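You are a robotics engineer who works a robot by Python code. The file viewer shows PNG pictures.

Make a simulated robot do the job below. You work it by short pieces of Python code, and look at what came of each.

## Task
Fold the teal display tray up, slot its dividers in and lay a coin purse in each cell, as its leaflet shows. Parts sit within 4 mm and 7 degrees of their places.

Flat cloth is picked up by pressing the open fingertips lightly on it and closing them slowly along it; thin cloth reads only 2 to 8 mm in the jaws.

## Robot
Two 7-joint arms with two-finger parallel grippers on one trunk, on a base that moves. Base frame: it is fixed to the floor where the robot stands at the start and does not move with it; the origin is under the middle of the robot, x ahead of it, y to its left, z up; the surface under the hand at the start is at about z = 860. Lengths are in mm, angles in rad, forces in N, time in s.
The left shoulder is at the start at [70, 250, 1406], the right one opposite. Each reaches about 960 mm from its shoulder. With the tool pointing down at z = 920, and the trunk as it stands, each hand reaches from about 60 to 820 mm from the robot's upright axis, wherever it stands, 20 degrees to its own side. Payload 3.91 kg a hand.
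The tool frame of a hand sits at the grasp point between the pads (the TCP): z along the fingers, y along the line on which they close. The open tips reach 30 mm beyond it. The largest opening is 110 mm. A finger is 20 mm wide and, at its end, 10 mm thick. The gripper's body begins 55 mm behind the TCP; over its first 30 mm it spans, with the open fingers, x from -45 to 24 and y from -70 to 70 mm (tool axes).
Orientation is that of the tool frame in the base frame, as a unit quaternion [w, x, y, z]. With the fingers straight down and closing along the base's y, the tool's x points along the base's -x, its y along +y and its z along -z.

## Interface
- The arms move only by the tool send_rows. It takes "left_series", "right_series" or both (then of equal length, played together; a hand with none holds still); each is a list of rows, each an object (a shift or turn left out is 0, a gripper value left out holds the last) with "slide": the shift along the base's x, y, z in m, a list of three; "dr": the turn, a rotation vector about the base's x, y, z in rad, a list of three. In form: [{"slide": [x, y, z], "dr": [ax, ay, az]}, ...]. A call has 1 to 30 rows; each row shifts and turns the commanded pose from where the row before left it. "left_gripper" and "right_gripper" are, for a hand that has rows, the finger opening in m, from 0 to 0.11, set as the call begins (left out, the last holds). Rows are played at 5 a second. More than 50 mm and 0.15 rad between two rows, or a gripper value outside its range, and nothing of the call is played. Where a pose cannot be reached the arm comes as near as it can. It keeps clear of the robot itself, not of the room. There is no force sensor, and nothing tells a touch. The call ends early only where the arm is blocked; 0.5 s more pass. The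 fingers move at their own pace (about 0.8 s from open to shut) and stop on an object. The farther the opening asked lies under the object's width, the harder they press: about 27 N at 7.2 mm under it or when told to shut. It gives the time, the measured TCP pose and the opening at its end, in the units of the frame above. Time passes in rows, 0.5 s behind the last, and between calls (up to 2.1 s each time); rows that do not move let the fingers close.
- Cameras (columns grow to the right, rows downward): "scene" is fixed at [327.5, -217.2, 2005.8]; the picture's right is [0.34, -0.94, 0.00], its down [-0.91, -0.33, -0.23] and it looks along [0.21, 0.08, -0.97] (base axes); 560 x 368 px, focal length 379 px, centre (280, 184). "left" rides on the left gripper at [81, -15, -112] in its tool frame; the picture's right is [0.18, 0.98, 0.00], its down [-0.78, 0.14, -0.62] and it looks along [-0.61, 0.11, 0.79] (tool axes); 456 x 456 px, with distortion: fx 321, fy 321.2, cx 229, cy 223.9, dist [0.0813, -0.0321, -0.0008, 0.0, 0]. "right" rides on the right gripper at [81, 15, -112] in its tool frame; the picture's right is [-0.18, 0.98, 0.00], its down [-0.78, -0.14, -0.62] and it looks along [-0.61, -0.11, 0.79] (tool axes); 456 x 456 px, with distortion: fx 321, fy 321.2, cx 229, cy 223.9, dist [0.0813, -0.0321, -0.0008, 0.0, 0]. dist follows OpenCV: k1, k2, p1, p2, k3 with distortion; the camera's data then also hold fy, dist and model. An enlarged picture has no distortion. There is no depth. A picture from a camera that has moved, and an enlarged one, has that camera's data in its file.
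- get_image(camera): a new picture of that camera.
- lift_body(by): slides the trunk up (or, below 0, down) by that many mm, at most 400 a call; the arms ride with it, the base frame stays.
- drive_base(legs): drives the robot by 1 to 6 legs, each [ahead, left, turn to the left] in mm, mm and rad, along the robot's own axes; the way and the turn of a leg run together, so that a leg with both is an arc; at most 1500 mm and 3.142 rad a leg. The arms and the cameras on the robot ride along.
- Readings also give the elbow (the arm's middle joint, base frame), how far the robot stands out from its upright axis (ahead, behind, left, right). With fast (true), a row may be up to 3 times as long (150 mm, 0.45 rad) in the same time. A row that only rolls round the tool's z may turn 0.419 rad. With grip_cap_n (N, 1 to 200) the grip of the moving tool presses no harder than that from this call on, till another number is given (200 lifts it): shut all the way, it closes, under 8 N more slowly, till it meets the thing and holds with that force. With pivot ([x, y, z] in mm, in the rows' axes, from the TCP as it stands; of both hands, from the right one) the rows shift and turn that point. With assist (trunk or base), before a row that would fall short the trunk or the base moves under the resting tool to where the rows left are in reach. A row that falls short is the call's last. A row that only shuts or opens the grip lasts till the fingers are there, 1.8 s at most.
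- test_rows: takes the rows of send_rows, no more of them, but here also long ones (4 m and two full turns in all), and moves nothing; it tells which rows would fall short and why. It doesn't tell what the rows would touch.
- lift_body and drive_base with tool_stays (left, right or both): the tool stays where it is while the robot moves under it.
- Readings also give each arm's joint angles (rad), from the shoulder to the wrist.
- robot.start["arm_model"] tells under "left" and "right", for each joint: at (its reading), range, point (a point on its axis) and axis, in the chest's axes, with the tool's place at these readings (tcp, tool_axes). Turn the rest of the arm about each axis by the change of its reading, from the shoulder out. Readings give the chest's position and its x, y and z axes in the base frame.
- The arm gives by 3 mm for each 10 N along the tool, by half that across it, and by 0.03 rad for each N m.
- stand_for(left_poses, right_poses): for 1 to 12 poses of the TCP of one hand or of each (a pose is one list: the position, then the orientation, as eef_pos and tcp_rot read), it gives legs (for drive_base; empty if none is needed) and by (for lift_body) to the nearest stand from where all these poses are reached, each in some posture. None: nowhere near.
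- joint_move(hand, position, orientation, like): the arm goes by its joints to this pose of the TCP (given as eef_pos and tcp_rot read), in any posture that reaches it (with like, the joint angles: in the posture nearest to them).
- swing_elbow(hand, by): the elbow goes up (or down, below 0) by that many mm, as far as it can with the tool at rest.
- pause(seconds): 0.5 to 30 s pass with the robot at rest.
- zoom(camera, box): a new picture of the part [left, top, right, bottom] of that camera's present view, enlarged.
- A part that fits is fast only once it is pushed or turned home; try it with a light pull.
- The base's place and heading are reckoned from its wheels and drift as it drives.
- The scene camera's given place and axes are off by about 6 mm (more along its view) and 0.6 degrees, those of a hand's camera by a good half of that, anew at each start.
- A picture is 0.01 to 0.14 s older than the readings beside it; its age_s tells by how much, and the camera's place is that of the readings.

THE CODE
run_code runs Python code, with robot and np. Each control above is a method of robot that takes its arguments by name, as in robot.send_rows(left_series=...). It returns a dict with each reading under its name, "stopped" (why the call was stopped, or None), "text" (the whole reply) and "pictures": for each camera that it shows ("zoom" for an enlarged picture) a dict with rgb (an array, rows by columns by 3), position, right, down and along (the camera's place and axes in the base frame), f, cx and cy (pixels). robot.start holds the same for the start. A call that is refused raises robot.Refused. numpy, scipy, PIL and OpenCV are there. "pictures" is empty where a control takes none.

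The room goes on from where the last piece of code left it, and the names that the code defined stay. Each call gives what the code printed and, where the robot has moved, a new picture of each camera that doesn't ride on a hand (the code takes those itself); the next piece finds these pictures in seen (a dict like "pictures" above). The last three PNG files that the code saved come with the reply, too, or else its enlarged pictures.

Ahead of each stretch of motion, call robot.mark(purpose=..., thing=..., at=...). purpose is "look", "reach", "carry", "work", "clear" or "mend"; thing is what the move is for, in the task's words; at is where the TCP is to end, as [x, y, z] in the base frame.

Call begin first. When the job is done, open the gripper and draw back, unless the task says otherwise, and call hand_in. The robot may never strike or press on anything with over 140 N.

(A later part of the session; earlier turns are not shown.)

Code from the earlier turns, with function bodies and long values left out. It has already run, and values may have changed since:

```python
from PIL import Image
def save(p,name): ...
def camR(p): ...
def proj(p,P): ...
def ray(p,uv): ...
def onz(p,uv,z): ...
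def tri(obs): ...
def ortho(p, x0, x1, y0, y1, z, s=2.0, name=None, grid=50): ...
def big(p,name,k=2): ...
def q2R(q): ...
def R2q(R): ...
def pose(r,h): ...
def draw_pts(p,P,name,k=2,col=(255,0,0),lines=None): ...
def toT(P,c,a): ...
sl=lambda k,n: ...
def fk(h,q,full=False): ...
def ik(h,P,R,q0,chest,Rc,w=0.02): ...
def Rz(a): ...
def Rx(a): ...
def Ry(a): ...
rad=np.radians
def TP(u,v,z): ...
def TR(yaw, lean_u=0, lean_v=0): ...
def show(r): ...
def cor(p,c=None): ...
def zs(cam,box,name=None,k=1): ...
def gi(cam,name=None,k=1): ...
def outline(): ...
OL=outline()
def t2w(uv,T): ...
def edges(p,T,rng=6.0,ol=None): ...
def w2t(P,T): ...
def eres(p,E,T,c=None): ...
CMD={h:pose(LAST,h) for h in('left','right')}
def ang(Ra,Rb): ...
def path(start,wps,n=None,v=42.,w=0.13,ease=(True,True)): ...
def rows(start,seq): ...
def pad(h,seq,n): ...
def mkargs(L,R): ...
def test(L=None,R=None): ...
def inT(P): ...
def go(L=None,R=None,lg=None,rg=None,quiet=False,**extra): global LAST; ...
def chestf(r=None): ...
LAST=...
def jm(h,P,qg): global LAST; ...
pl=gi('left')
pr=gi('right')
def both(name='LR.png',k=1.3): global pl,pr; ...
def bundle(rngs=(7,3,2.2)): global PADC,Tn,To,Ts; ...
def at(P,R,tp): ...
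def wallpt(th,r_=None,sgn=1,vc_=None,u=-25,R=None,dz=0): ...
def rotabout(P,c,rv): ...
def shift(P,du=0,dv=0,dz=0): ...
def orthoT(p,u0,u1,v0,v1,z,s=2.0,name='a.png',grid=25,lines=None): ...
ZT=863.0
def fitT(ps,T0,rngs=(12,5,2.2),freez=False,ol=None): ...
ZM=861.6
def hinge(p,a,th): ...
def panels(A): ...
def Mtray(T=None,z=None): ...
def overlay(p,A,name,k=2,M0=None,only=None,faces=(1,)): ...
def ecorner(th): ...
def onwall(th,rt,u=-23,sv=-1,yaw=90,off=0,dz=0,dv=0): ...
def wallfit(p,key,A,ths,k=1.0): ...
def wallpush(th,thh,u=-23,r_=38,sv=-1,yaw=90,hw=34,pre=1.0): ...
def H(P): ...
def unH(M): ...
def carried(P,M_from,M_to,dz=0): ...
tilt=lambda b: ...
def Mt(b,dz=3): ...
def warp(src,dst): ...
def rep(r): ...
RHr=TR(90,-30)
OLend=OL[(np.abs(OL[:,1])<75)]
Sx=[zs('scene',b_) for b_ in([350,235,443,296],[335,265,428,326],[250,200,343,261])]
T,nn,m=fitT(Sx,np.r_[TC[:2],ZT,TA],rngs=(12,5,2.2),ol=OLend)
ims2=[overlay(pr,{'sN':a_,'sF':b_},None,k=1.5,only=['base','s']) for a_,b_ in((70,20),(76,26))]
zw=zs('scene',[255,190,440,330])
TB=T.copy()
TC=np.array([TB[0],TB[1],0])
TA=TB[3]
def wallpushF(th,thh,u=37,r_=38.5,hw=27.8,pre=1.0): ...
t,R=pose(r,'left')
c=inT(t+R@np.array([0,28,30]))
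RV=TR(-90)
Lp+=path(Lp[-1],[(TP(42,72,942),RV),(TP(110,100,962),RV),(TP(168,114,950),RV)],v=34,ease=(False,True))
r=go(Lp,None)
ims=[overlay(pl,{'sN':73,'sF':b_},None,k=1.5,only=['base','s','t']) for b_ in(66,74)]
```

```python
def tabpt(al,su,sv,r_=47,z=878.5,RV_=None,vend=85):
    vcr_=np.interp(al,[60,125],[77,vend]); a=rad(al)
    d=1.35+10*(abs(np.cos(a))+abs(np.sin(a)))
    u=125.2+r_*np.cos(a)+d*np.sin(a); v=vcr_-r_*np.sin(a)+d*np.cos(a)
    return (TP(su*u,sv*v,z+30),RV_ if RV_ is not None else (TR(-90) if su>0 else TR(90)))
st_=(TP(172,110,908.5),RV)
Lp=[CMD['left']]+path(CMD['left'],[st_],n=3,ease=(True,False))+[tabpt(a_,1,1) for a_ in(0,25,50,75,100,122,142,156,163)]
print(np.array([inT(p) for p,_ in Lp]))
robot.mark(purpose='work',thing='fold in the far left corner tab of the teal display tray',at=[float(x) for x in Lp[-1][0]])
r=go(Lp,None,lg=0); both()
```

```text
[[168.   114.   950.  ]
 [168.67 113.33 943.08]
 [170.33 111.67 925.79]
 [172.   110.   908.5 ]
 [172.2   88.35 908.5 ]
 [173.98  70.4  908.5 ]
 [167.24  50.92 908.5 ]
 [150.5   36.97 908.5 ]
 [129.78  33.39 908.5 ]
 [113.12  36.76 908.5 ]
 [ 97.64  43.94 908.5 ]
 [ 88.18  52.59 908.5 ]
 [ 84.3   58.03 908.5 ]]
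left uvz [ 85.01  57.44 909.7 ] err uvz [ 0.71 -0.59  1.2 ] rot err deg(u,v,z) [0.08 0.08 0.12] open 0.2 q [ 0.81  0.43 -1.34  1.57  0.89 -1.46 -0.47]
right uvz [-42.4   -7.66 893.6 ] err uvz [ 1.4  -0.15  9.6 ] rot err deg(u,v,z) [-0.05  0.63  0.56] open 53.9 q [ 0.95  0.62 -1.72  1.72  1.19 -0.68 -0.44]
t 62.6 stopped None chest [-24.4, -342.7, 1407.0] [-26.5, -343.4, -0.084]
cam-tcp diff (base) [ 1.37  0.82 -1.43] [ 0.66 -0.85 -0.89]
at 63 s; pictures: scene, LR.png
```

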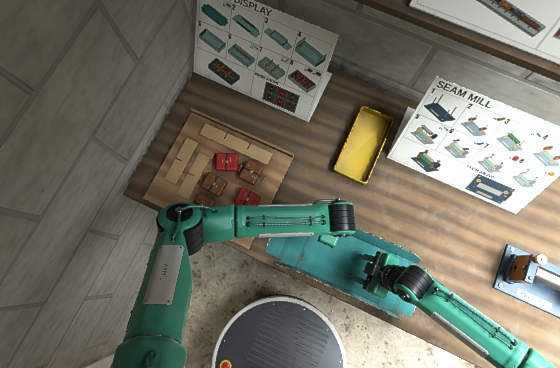

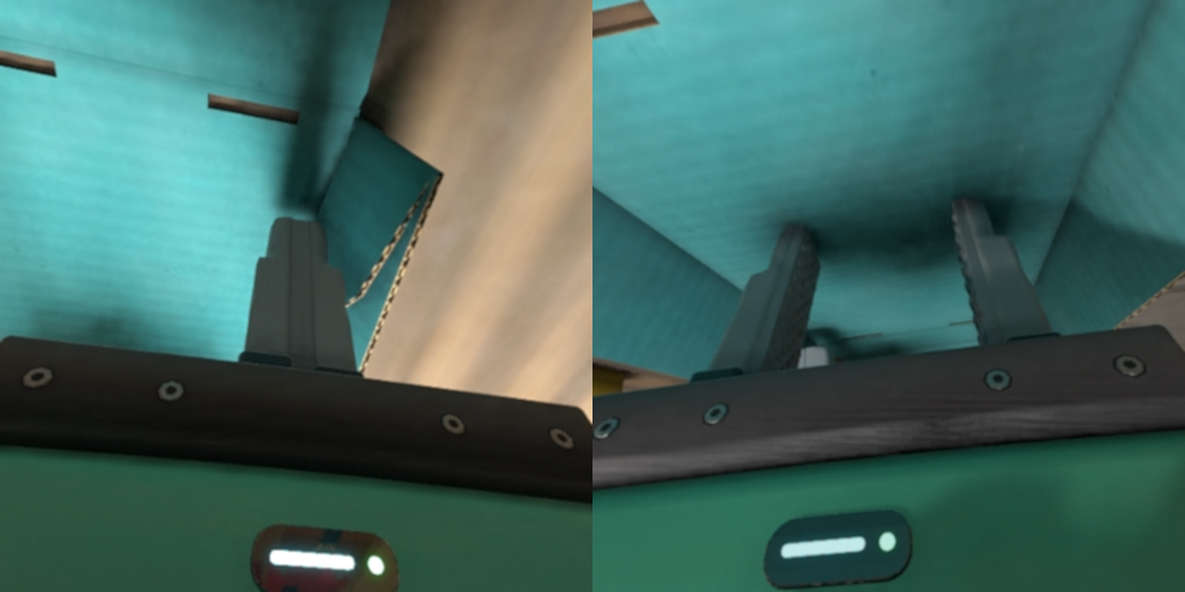

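```python
ims=[overlay(pl,{'sN':73,'sF':b_,'tFL':c_},None,k=1.5,only=['base','s','t']) for b_,c_ in((55,160),(62,166))]
Image.fromarray(np.hstack([i[:450] for i in ims])).save('a.png')
Lp=path(CMD['left'],[(TP(118,33,916),RV),(TP(152,5,945),RV),(TP(168,-60,960),RV),(TP(172,-108,948),RV)],v=38)
robot.mark(purpose='reach',thing='near left corner tab of the teal display tray',at=[float(x) for x in TP(172,-110,908)])
r=test(Lp,None)
r=go(Lp,None); both()
zw=zs('scene',[255,195,375,290]); overlay(zw,{'sN':73,'sF':70,'tFL':90},'b.png',k=2)
```

```text
8 rows: every row is in reach
left uvz [ 171.77 -107.79  949.4 ] err uvz [-0.23  0.21  1.4 ] rot err deg(u,v,z) [0.08 0.08 0.12] open 0.2 q [ 0.66  0.79 -1.38  2.15  0.79 -1.51 -0.24]
right uvz [-42.3   -7.67 893.6 ] err uvz [ 1.5  -0.16  9.6 ] rot err deg(u,v,z) [-0.04  0.45  0.49] open 53.9 q [ 0.95  0.61 -1.72  1.72  1.19 -0.68 -0.44]
t 65.3 stopped None chest [-24.5, -341.6, 1405.4] [-26.5, -343.4, -0.084]
cam-tcp diff (base) [-0.13  0.82 -1.43] [ 0.8  -0.96 -1.08]
at 65 s; pictures: scene, a.png, LR.png, b.png
```

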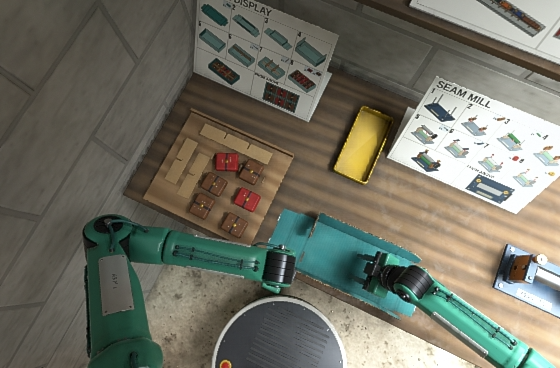

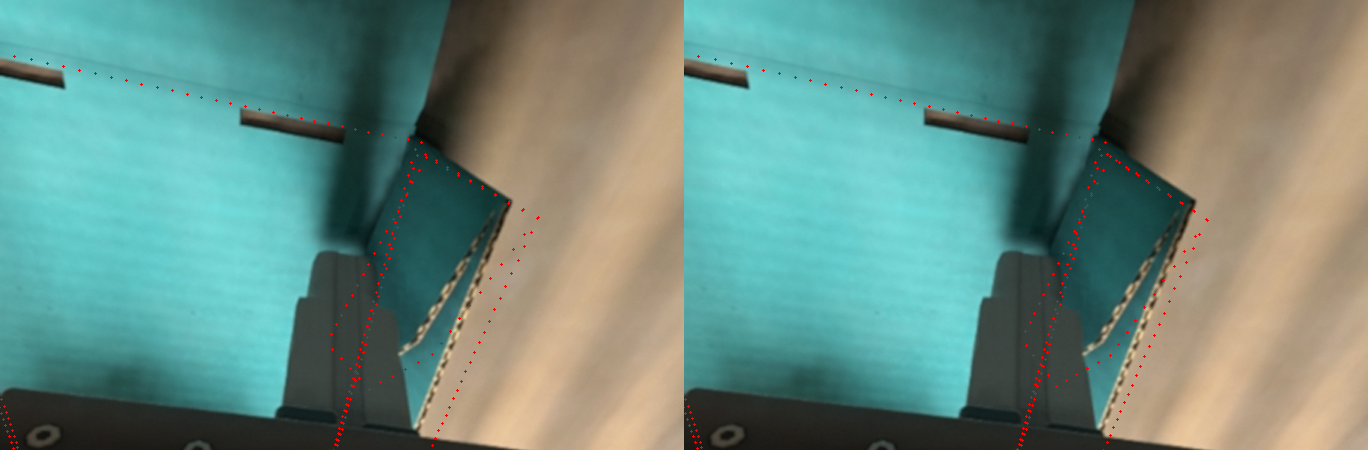

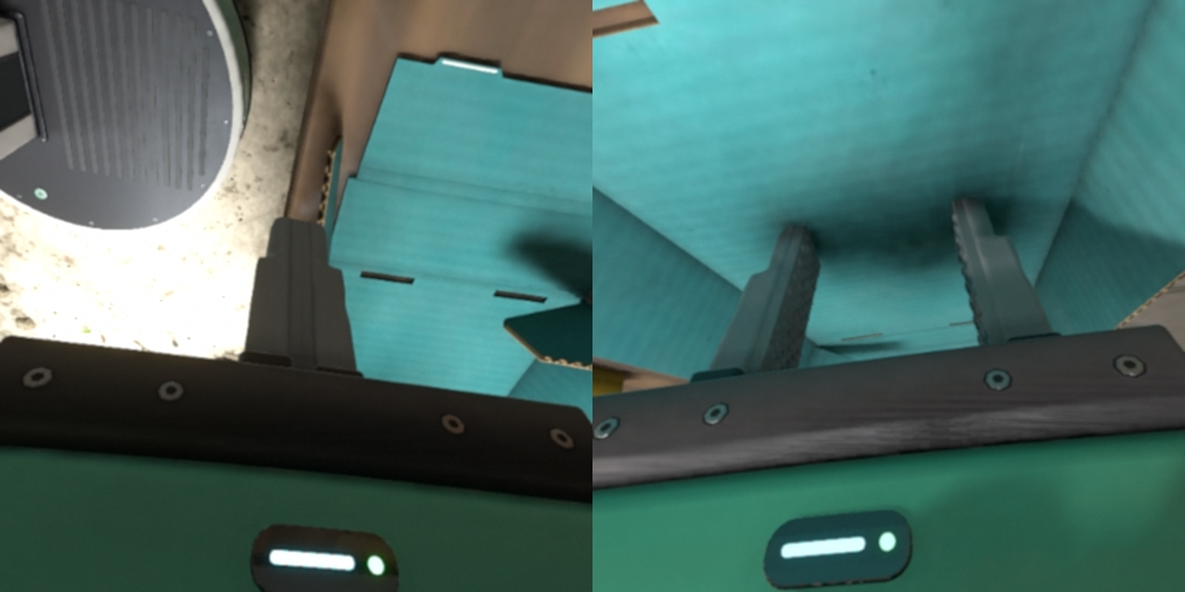

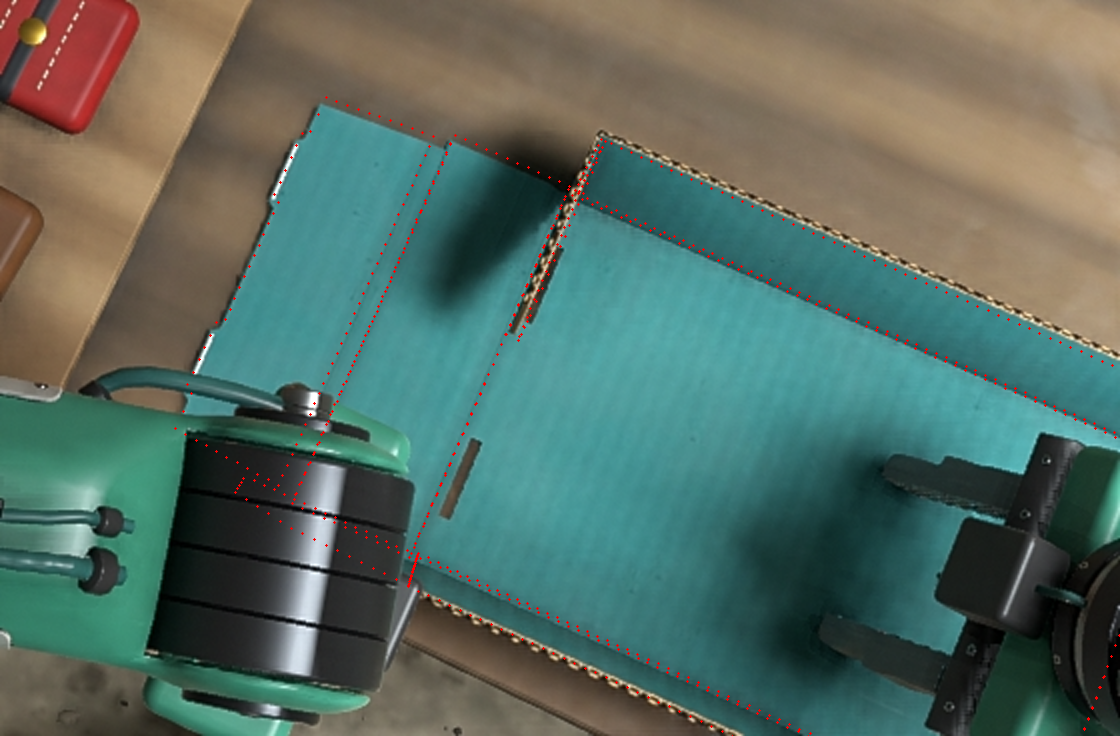

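```python
st_=(TP(172,-114,908.5),RV)
Lp=path(CMD['left'],[st_],n=2,ease=(True,False))+[shift(tabpt(a_,1,-1),dv=-1.5) for a_ in(0,25,50,75,100,122,142,156,163)]
robot.mark(purpose='work',thing='fold in the near left corner tab of the teal display tray',at=[float(x) for x in Lp[-1][0]])
r=test(Lp,None)
r=go(Lp,None); both()
```

```text
11 rows: every row is in reach
left uvz [ 83.95 -58.37 909.7 ] err uvz [-0.35  1.16  1.2 ] rot err deg(u,v,z) [ 0.08  0.08 -0.05] open 0.2 q [ 0.7   0.52 -1.41  1.88  0.77 -1.52 -0.25]
right uvz [-42.3   -7.67 893.6 ] err uvz [ 1.5  -0.16  9.6 ] rot err deg(u,v,z) [-0.03  0.61  0.49] open 53.9 q [ 0.95  0.62 -1.72  1.72  1.19 -0.68 -0.44]
t 68.0 stopped None chest [-24.2, -342.1, 1405.0] [-26.5, -343.4, -0.084]
cam-tcp diff (base) [-0.16 -0.6  -0.23] [ 0.7  -0.91 -0.94]
at 68 s; pictures: scene, LR.png
```

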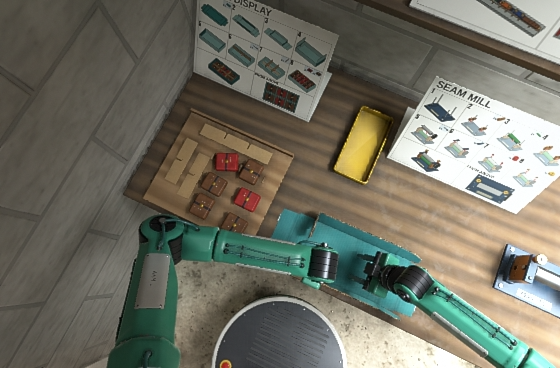

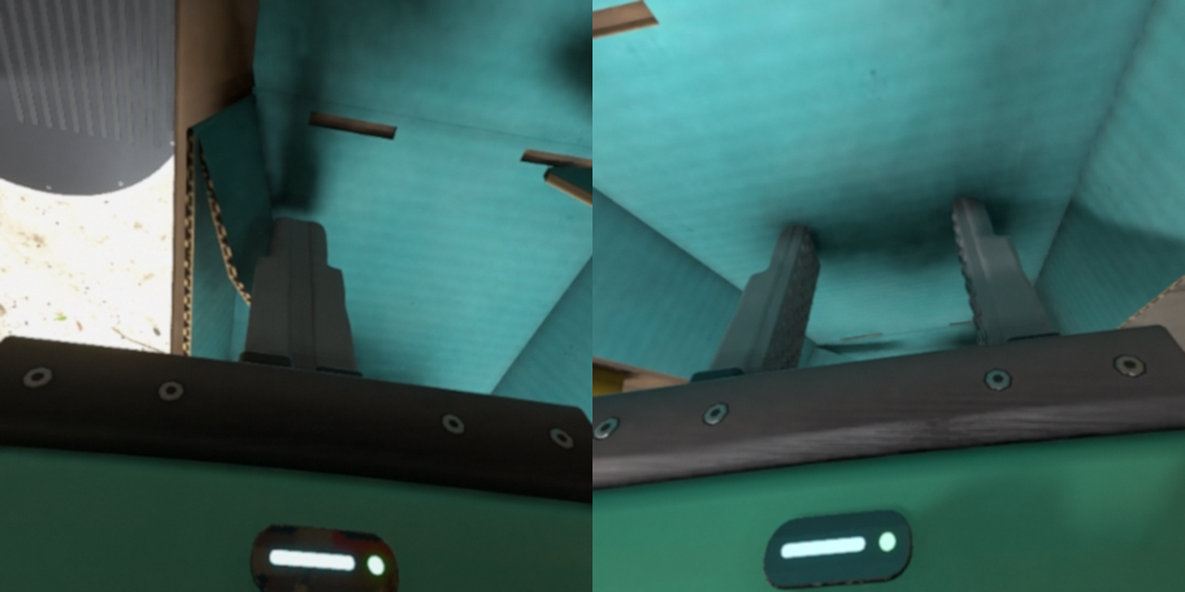

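```python
RVr=TR(90)
L1=path(CMD['left'],[(TP(116,-35,916),RV),(TP(134,-28,956),RV)],v=34,ease=(True,False))
R1_=[CMD['right']]*2+path(CMD['right'],[(TP(-46,-6,915),RHr)],n=2,ease=(True,False))
PA=onwall(70,15,u=36,yaw=-90,dv=-1)
L2=path(L1[-1],[(TP(70,-92,962),TR(-90,0,-12)),onwall(70,52,u=38,yaw=-90,dv=-1),PA],v=36,ease=(False,True))
R2_=path(R1_[-1],[(TP(-90,40,962),TR(90,-14)),(TP(-168,114,952),RVr)],v=40,ease=(False,True))
r=test(pad('left',L1,max(len(L1),len(R1_)))+L2,pad('right',R1_,max(len(L1),len(R1_)))+R2_)
robot.mark(purpose='reach',thing='near long wall (left hand) and far right corner tab (right hand) of the teal display tray',at=[float(x) for x in PA[0]])
r=go(L1,R1_,quiet=True)
r=go(L2,R2_,lg=44,rg=0); both()
ims=[overlay(pl,{'sN':70,'sF':68,'tFL':90,'tNL':90},None,k=1.5,only=['base','s','t']),overlay(pr,{'sN':70,'sF':68,'tFL':90,'tNL':90},None,k=1.5,only=['base','s','t'])]
Image.fromarray(np.hstack([i[:450] for i in ims])).save('a.png')
```

```text
10 rows: every row is in reach
left uvz [ 36.68 -91.08 903.7 ] err uvz [ 0.68  1.71 -0.19] rot err deg(u,v,z) [ 0.19 -0.1   0.11] open 44.2 q [ 0.64  0.43 -1.58  1.98  0.29 -1.55  0.01]
right uvz [-168.39  113.95  952.4 ] err uvz [-0.39 -0.05  0.4 ] rot err deg(u,v,z) [-0.01 -0.16 -0.05] open 0.0 q [ 1.24  0.59 -1.79  1.55  1.28 -1.18 -0.53]
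t 72.2 stopped None chest [-22.1, -342.5, 1406.8] [-26.5, -343.4, -0.084]
cam-tcp diff (base) [-1.65  0.6  -0.95] [ 1.49  0.85 -0.93]
at 72 s; pictures: scene, LR.png, a.png
```

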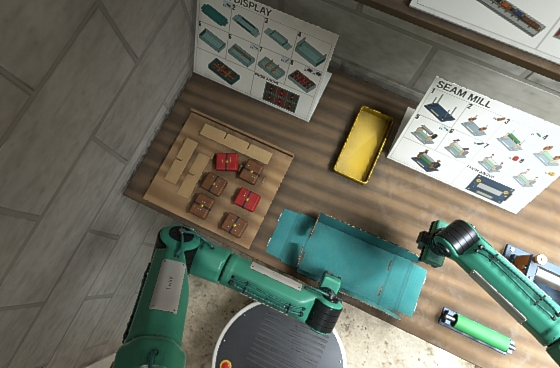

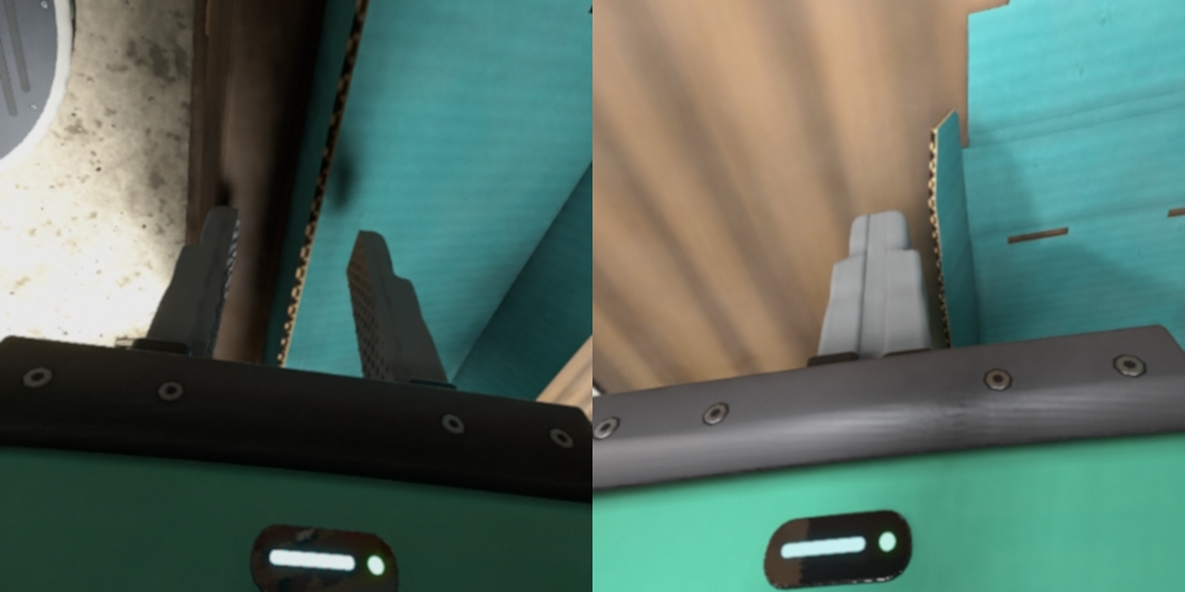

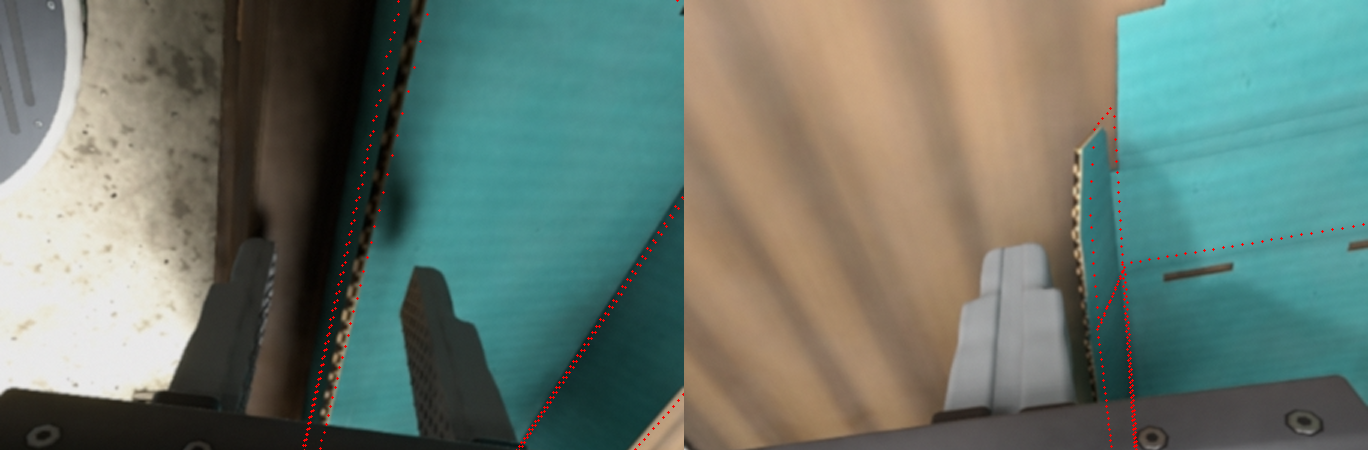

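```python
Sx=[zs('scene',b_) for b_ in([350,235,443,296],[335,265,428,326],[250,200,343,261],[250,220,343,281])]
T,nn,m=fitT(Sx,np.r_[TC[:2],ZT,TA],rngs=(8,5,2.2),ol=OLend); print(inT(T[:3]),np.degrees(T[3]-TA),nn,m)
TB=T.copy(); TC=np.array([TB[0],TB[1],0]); TA=TB[3]
A={'sN':70,'sF':66,'tFL':88,'tNL':88}
zw=zs('scene',[262,200,355,290]); overlay(zw,A,'a.png',k=2)
zw=zs('scene',[340,225,440,325]); overlay(zw,A,'b.png',k=2)
```

```text
[ -0.31  -0.92 863.  ] 0.5525873706358395 [55, 61, 63, 52] 0.1166621831126804
at 72 s; pictures: a.png, b.png
```

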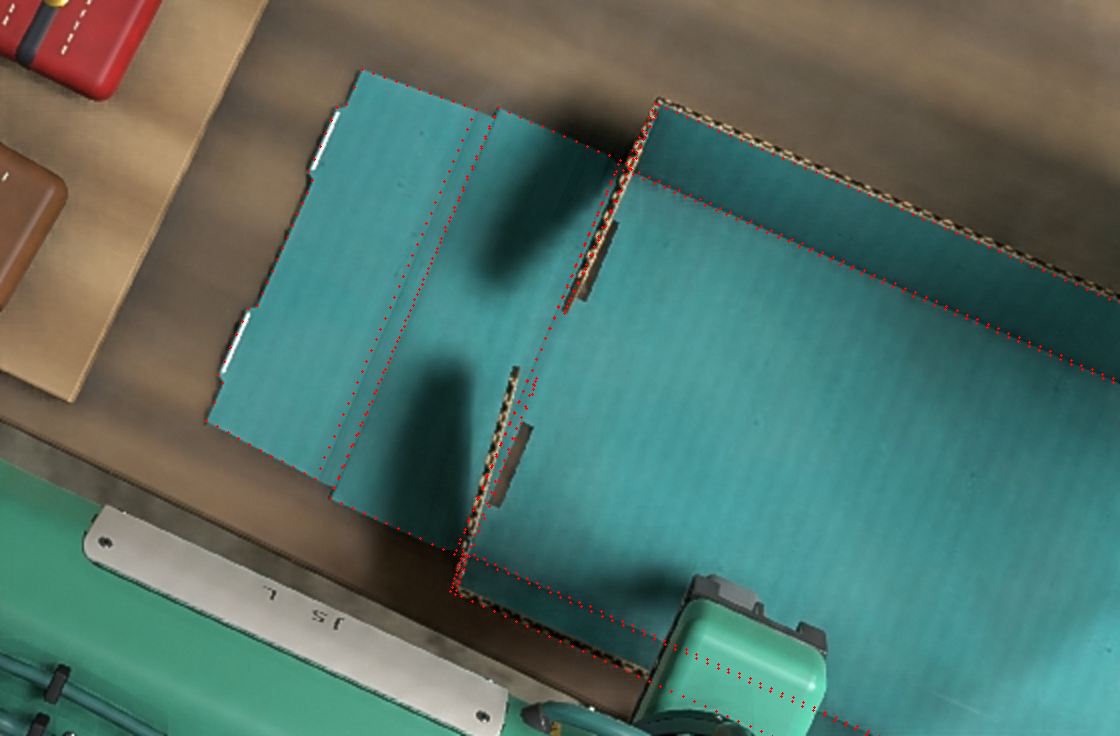

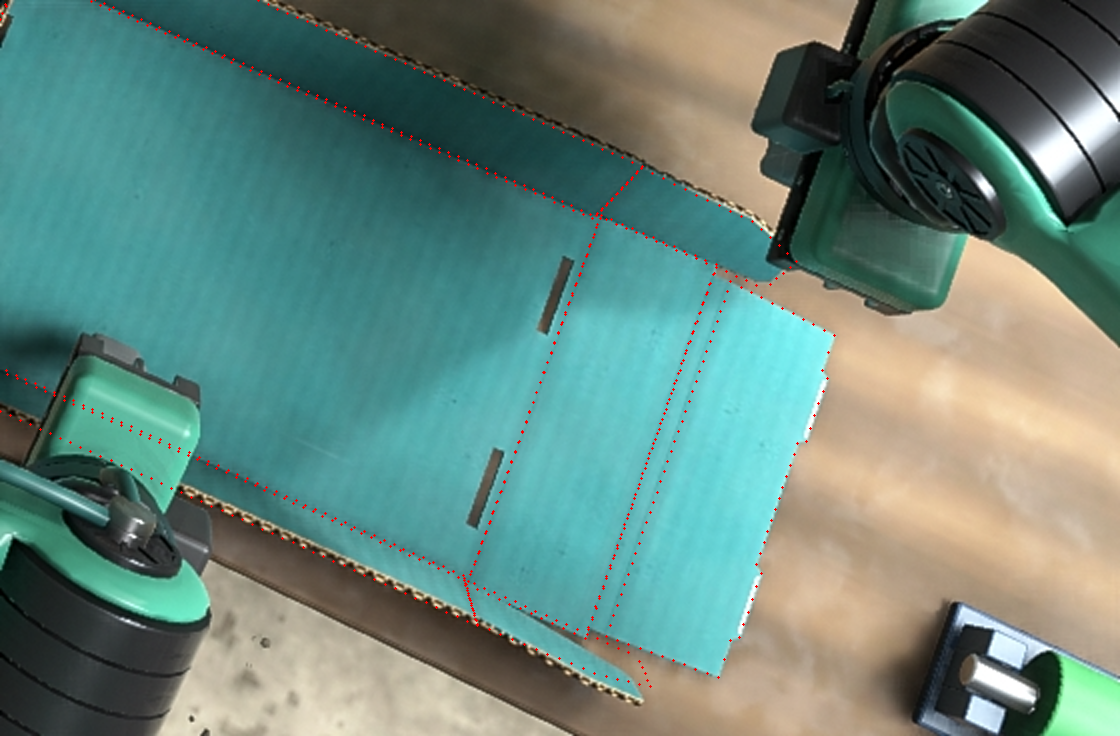

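```python
PA=onwall(72,13,u=36,yaw=-90,dv=0.5)
DU=4.0
als=(0,25,50,75,100,122,142,156,163)
Rp=[CMD['right']]+path(CMD['right'],[(TP(-172+DU,113,908.5),RVr)],n=3,ease=(True,False))+[shift(tabpt(a_,-1,1,vend=88),du=DU) for a_ in als]
Lp=path(CMD['left'],[PA],n=2)
r=test(Lp,Rp)
robot.mark(purpose='work',thing='fold in the far right corner tab of the teal display tray',at=[float(x) for x in Rp[-1][0]])
r=go(Lp,Rp,lg=0); both('a.png')
Rp=path(CMD['right'],[(TP(-118+DU,35,916),RVr),(TP(-152+DU,5,945),RVr),(TP(-168+DU,-60,960),RVr),(TP(-172+DU,-112,948),RVr)],v=38)
robot.mark(purpose='reach',thing='near right corner tab of the teal display tray',at=[float(x) for x in TP(-168,-116,908)])
r=go(None,Rp); both('b.png')
```

```text
13 rows: every row is in reach
left uvz [ 35.86 -89.65 901.9 ] err uvz [-0.14 -0.46 -0.6 ] rot err deg(u,v,z) [-0.23 -0.02  0.24] open 2.3 q [ 0.64  0.42 -1.56  1.96  0.33 -1.55  0.  ]
right uvz [-79.88  60.6  908.1 ] err uvz [ 0.41 -0.43 -0.4 ] rot err deg(u,v,z) [ 0.08 -0.08 -0.11] open 0.0 q [ 1.16  0.44 -1.83  1.57  1.16 -1.17 -0.32]
t 75.8 stopped None chest [-22.3, -341.1, 1408.5] [-26.5, -343.4, -0.084]
cam-tcp diff (base) [2.2  1.06 0.75] [ 1.56 -0.6  -0.84]
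left uvz [ 35.33 -90.01 901.9 ] err uvz [-0.67 -0.82 -0.6 ] rot err deg(u,v,z) [-0.15 -0.08  0.07] open 2.3 q [ 0.64  0.43 -1.56  1.97  0.33 -1.55 -0.  ]
right uvz [-169.35 -112.54  948.3 ] err uvz [-1.35 -0.54  0.3 ] rot err deg(u,v,z) [ 0.24 -0.09 -0.05] open 0.0 q [ 1.13  0.79 -1.93  2.17  0.9  -1.24 -0.02]
t 77.8 stopped None chest [-22.7, -343.4, 1405.7] [-26.5, -343.4, -0.084]
cam-tcp diff (base) [ 1.2  -0.26 -0.24] [-0.18  1.03 -0.59]
at 78 s; pictures: scene, a.png, b.png
```

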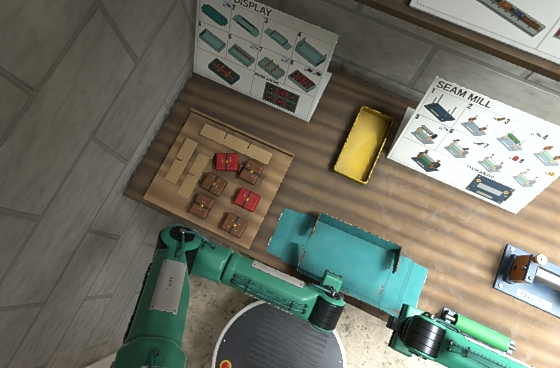

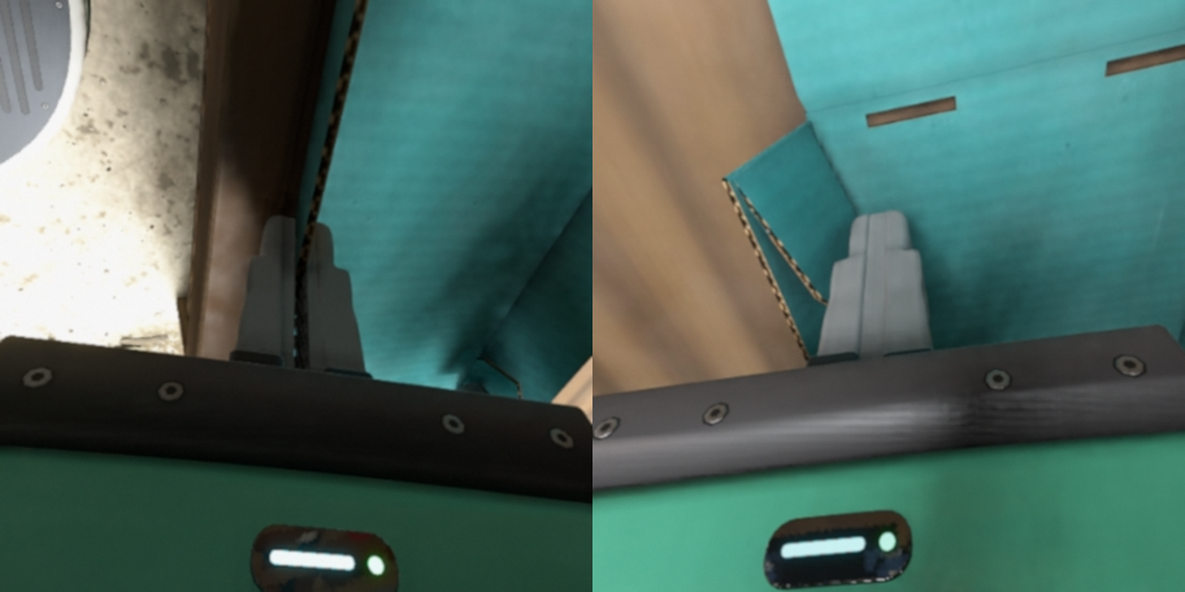

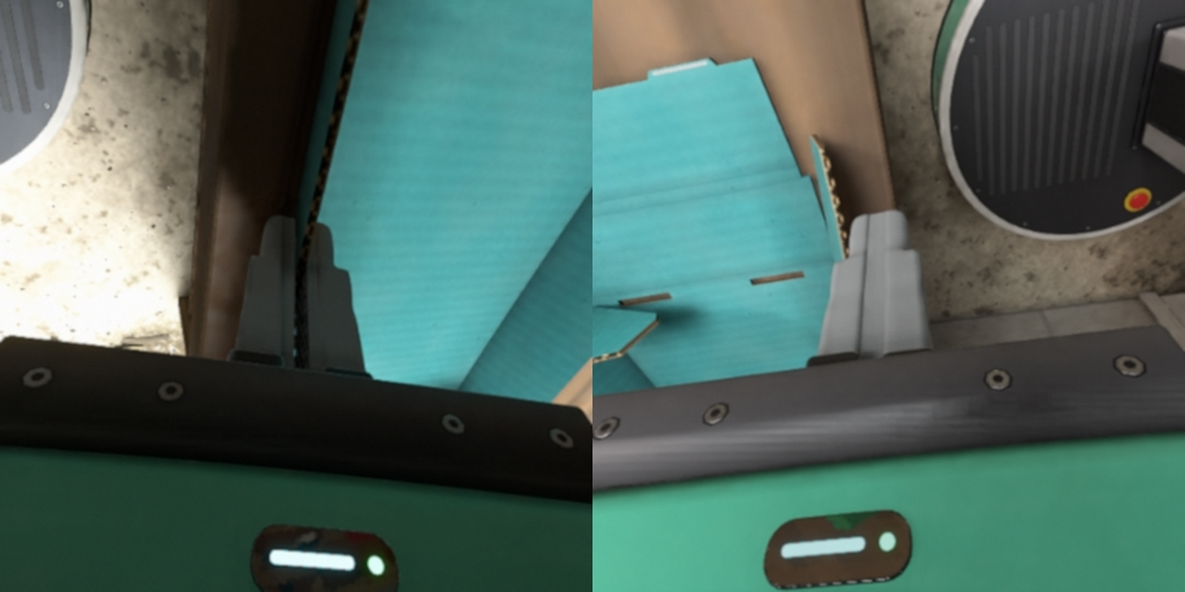

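```python
Rp=path(CMD['right'],[(TP(-172+DU,-116,908.5),RVr)],n=2,ease=(True,False))+[shift(tabpt(a_,-1,-1,vend=87),du=DU,dv=-np.interp(a_,[0,60],[8,0])) for a_ in als]
r=test(None,Rp)
robot.mark(purpose='work',thing='fold in the near right corner tab of the teal display tray',at=[float(x) for x in Rp[-1][0]])
r=go(None,Rp); both('a.png')
zr=zs('scene',[430,295,523,356],'b.png',2)
for z in(860,900): print([inT(onz(cor(zr),np.array(uv)/2,z)) for uv in((150,150),(105,310))])
```

```text
11 rows: every row is in reach
left uvz [ 35.84 -89.95 902.  ] err uvz [-0.16 -0.76 -0.5 ] rot err deg(u,v,z) [-0.08 -0.35  0.19] open 2.3 q [ 0.64  0.43 -1.56  1.97  0.33 -1.54  0.  ]
right uvz [-79.01 -58.99 909.2 ] err uvz [1.29 1.04 0.7 ] rot err deg(u,v,z) [ 0.16 -0.17  0.05] open 0.0 q [ 1.1   0.52 -1.89  1.9   0.97 -1.23 -0.02]
t 80.4 stopped None chest [-23.0, -342.9, 1405.7] [-26.5, -343.4, -0.084]
cam-tcp diff (base) [1.32 0.16 0.48] [-0.93  0.4  -0.78]
[array([-303.32,   -9.67,  860.  ]), array([-304.81,  -48.61,  860.  ])]
[array([-287.04,  -13.4 ,  900.  ]), array([-288.48,  -50.98,  900.  ])]
at 80 s; pictures: scene, a.png, b.png
```

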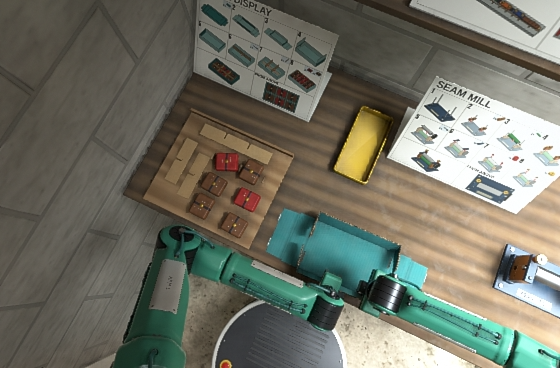

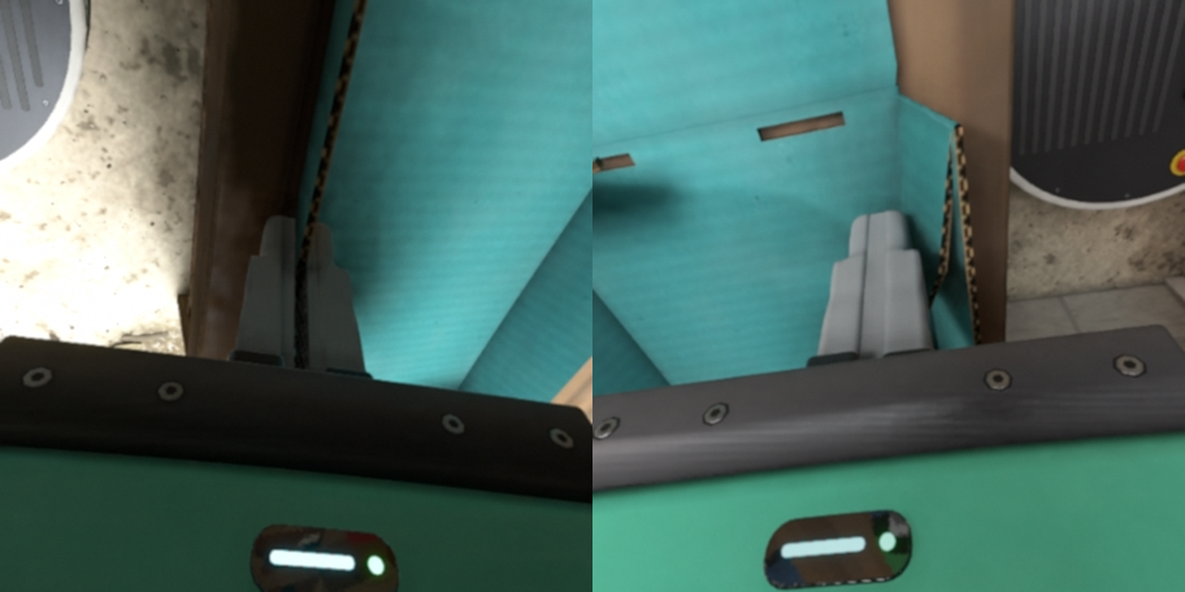

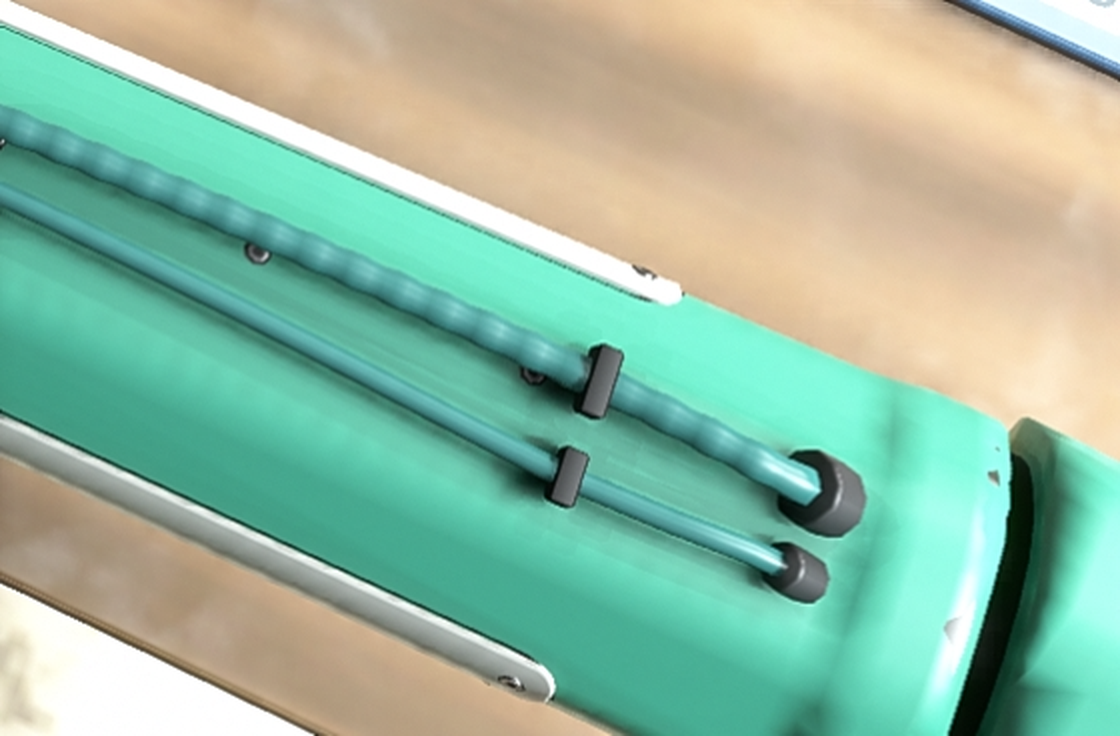

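```python
print([inT(onz(cor(zw),np.array(uv)/2,z)) for uv,z in(((955,603),865),((915,720),865),((1050,655),885))])
MB=Mtray(); PA0=CMD['left']
R1_=path(CMD['right'],[(TP(-116+DU,-35,916),RVr),(TP(-138,-22,958),RVr)],v=34,ease=(True,False))
TC=TP(-4,50,0); TA=rad(-5.62); MW=Mtray()
pitchR=lambda b: hinge([0,128,0],[-1,0,0],b)
print((MW@pitchR(6)@np.array([0,-229,0,1]))[:3])
Lend=carried(PA0,MB,MW@pitchR(6),dz=1.5)
RE=TR(0,-45); WE=70; tpe=[0,-WE/2,30]
insE=at(TP(-219+DU,0,877.7),RE,tpe); preE=(insE[0]-RE[:,2]*44,RE)
R2_=path(R1_[-1],[(TP(-215,-25,985),TR(45,-24)),preE],ease=(False,True),w=0.14)
L2=[PA0]*3+path(PA0,[carried(PA0,MB,MB@pitchR(2.5),dz=1.5),Lend],v=10)
print(len(R2_),len(L2),inT(preE[0]))
r=test([PA0]*len(R1_)+L2,R1_+R2_+path(preE,[insE]))
q=np.array(LAST['right_joint angles']); ch,Rc=chestf()
for P in R2_[3::3]+[preE,insE]:
    q,e,er,pts=ik('right',*P,q,ch,Rc); print(q,round(e,1),inT(pts[3]),inT(pts[5]))
```

```text
[array([-304.09,   -7.53,  865.  ]), array([-303.33,  -54.99,  865.  ]), array([-334.98,  -12.93,  885.  ])]
[ 464.83 -622.7   898.92]
14 11 [-242.58   -0.    954.77]
20 rows: every row is in reach
[ 0.93  0.9  -1.43  1.91  1.25 -1.17 -0.12] 0.0 [-541.46 -226.51 1251.5 ] [-238.29  -32.12 1164.79]
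[ 0.77  0.97 -1.23  1.86  1.39 -1.06  0.01] 0.0 [-561.82 -267.92 1239.58] [-297.28  -22.08 1157.13]
[ 0.63  0.97 -1.05  1.73  1.6  -1.05  0.1 ] 0.0 [-561.16 -289.69 1218.03] [-342.46   -3.25 1132.35]
[ 0.45  0.9  -0.84  1.62  1.71 -1.06  0.22] 0.0 [-547.52 -315.47 1179.92] [-374.08    0.55 1094.71]
[ 0.41  0.88 -0.77  1.61  1.69 -1.08  0.25] 0.0 [-541.17 -322.48 1167.89] [-376.98    0.08 1089.09]
[ 0.39  0.79 -0.78  1.57  1.62 -1.05  0.25] 0.0 [-517.36 -316.91 1143.55] [-345.87    0.08 1057.98]
at 80 s; pictures: scene
```

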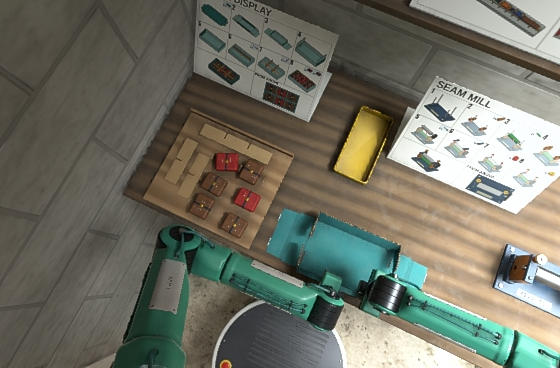

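```python
robot.mark(purpose='reach',thing='under the right end flap of the teal display tray',at=[float(x) for x in insE[0]])
r=go(None,R1_,quiet=True)
r=go(L2,R2_,rg=WE); both()
def Mp(b,dz=1.5):
    M=MW@pitchR(b); M[2,3]+=dz; return M
A={'sN':72,'sF':66,'tFL':88,'tNL':81,'tFR':92,'tNR':90,'eL':6}
overlay(pr,A,'a.png',k=2,M0=Mp(6))
zw=zs('scene',[320,195,450,300]); overlay(zw,A,'b.png',k=2,M0=Mp(6))
```

```text
left uvz [ 39.64 -88.78 913.7 ] err uvz [-1.14  0.41  0.31] rot err deg(u,v,z) [-0.08  0.15  0.01] open 2.3 q [ 0.69  0.47 -1.49  1.93  0.42 -1.39 -0.09]
right uvz [-243.07    0.54  954.1 ] err uvz [-0.49  0.54 -0.67] rot err deg(u,v,z) [ 0.02  0.22 -0.09] open 70.5 q [ 0.9   1.02 -1.5   1.63  2.07 -0.75  0.13]
t 85.3 stopped None chest [-22.8, -344.8, 1404.2] [-26.5, -343.4, -0.084]
cam-tcp diff (base) [1.77 0.39 0.17] [ 0.03  1.44 -0.96]
at 85 s; pictures: scene, LR.png, a.png, b.png
```

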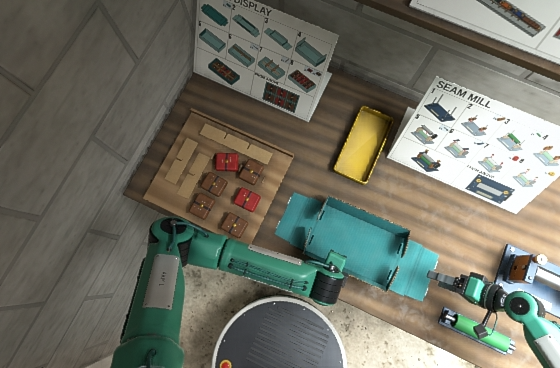

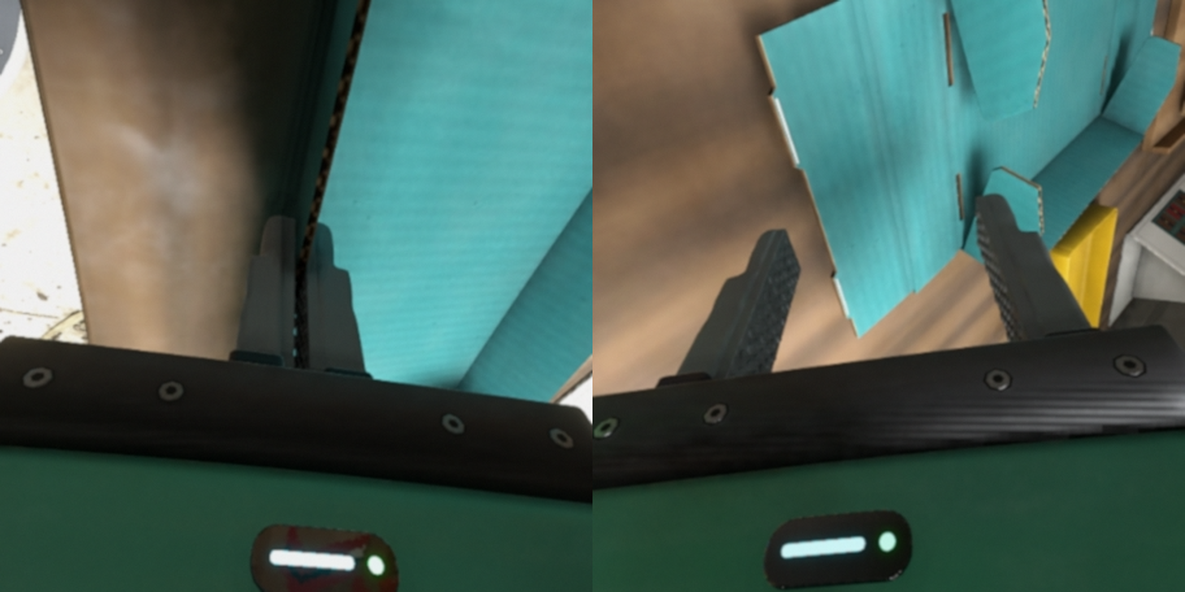

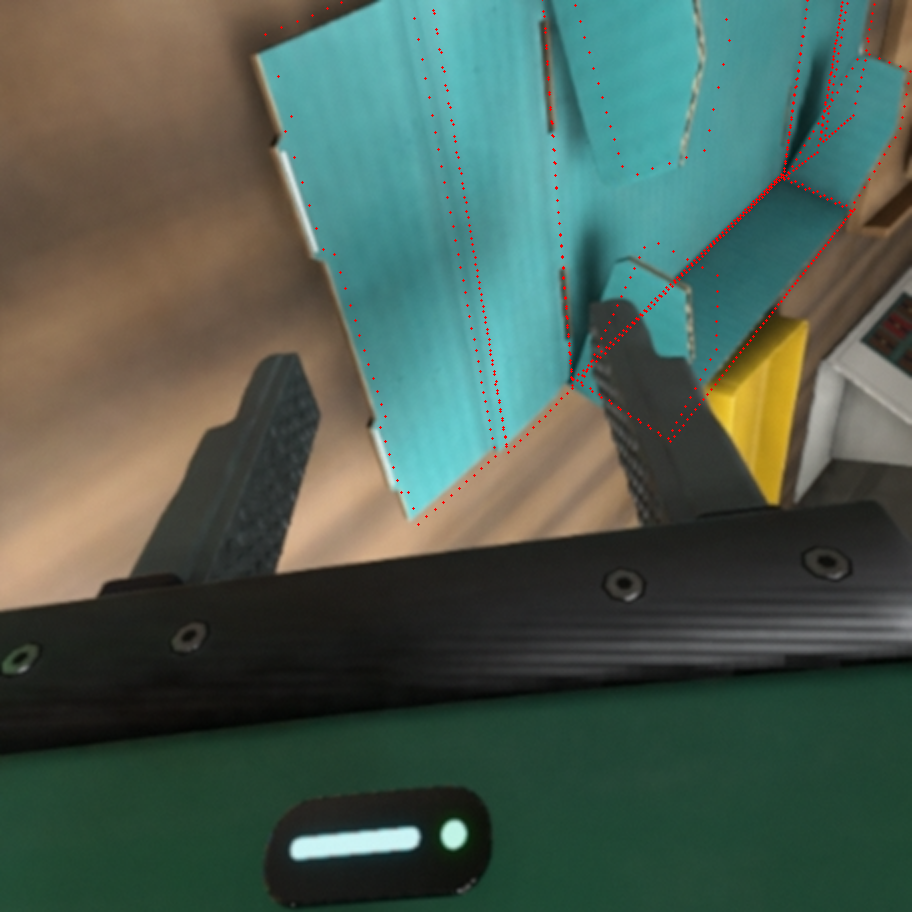

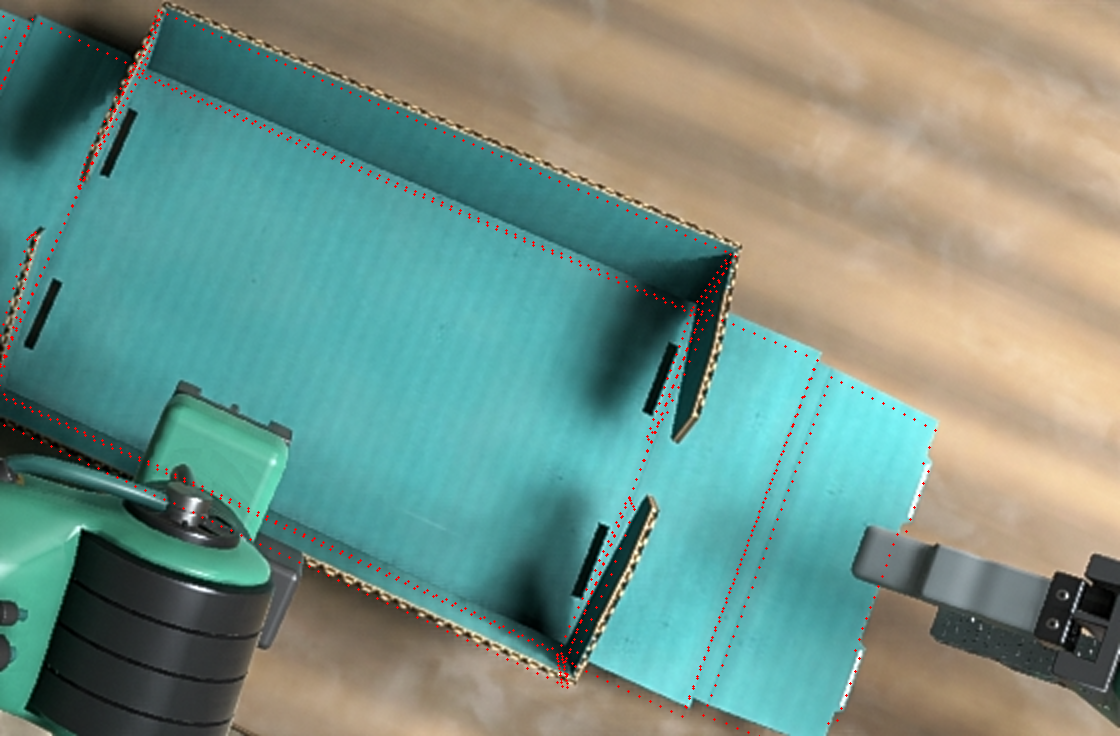

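```python
insE=at(TP(-219+1.5,0,877.7),RE,tpe)
Lset=carried(PA0,MB,MW@pitchR(3.9),dz=0.3)
Rp=path(CMD['right'],[insE],n=3)
Lp=[CMD['left']]*3+path(CMD['left'],[Lset],n=2)
r=go(Lp,Rp,quiet=True)
RH=TR(-90,30)
up=(Lset[0]-Lset[1][:,2]*46,Lset[1])
Lp=[Lset]+path(Lset,[up,(TP(50,-45,960),TR(-90,16,-7)),(TP(50,0,912),RH)],v=36)+[(TP(50,0,z),RH) for z in(902,894,888,884)]
r=test(Lp,None)
robot.mark(purpose='work',thing='hold down the base of the teal display tray',at=[float(x) for x in Lp[-1][0]])
r=go(Lp,None,lg=55); both()
A={'sN':72,'sF':66,'tFL':88,'tNL':81,'tFR':84,'tNR':82,'eR':10,'aR':4,'bR':4}
overlay(pr,A,'a.png',k=2)
zw=zs('scene',[320,195,450,300]); overlay(zw,A,'b.png',k=2)
```

```text
13 rows: every row is in reach
left uvz [ 49.14   0.62 893.2 ] err uvz [-0.86  0.62  9.2 ] rot err deg(u,v,z) [-0.11 -0.35  0.28] open 54.4 q [ 0.7   0.52 -1.26  1.55  1.18 -0.97 -0.73]
right uvz [-213.83   -1.53  923.8 ] err uvz [ 0.13 -1.53  0.14] rot err deg(u,v,z) [-0.03  0.07  0.02] open 70.6 q [ 0.88  0.94 -1.54  1.58  2.05 -0.69  0.13]
t 89.9 stopped None chest [-23.9, -343.8, 1406.5] [-26.5, -343.4, -0.084]
cam-tcp diff (base) [ 0.36 -0.05  0.2 ] [ 0.57 -0.83 -1.67]
at 90 s; pictures: scene, LR.png, a.png, b.png
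```

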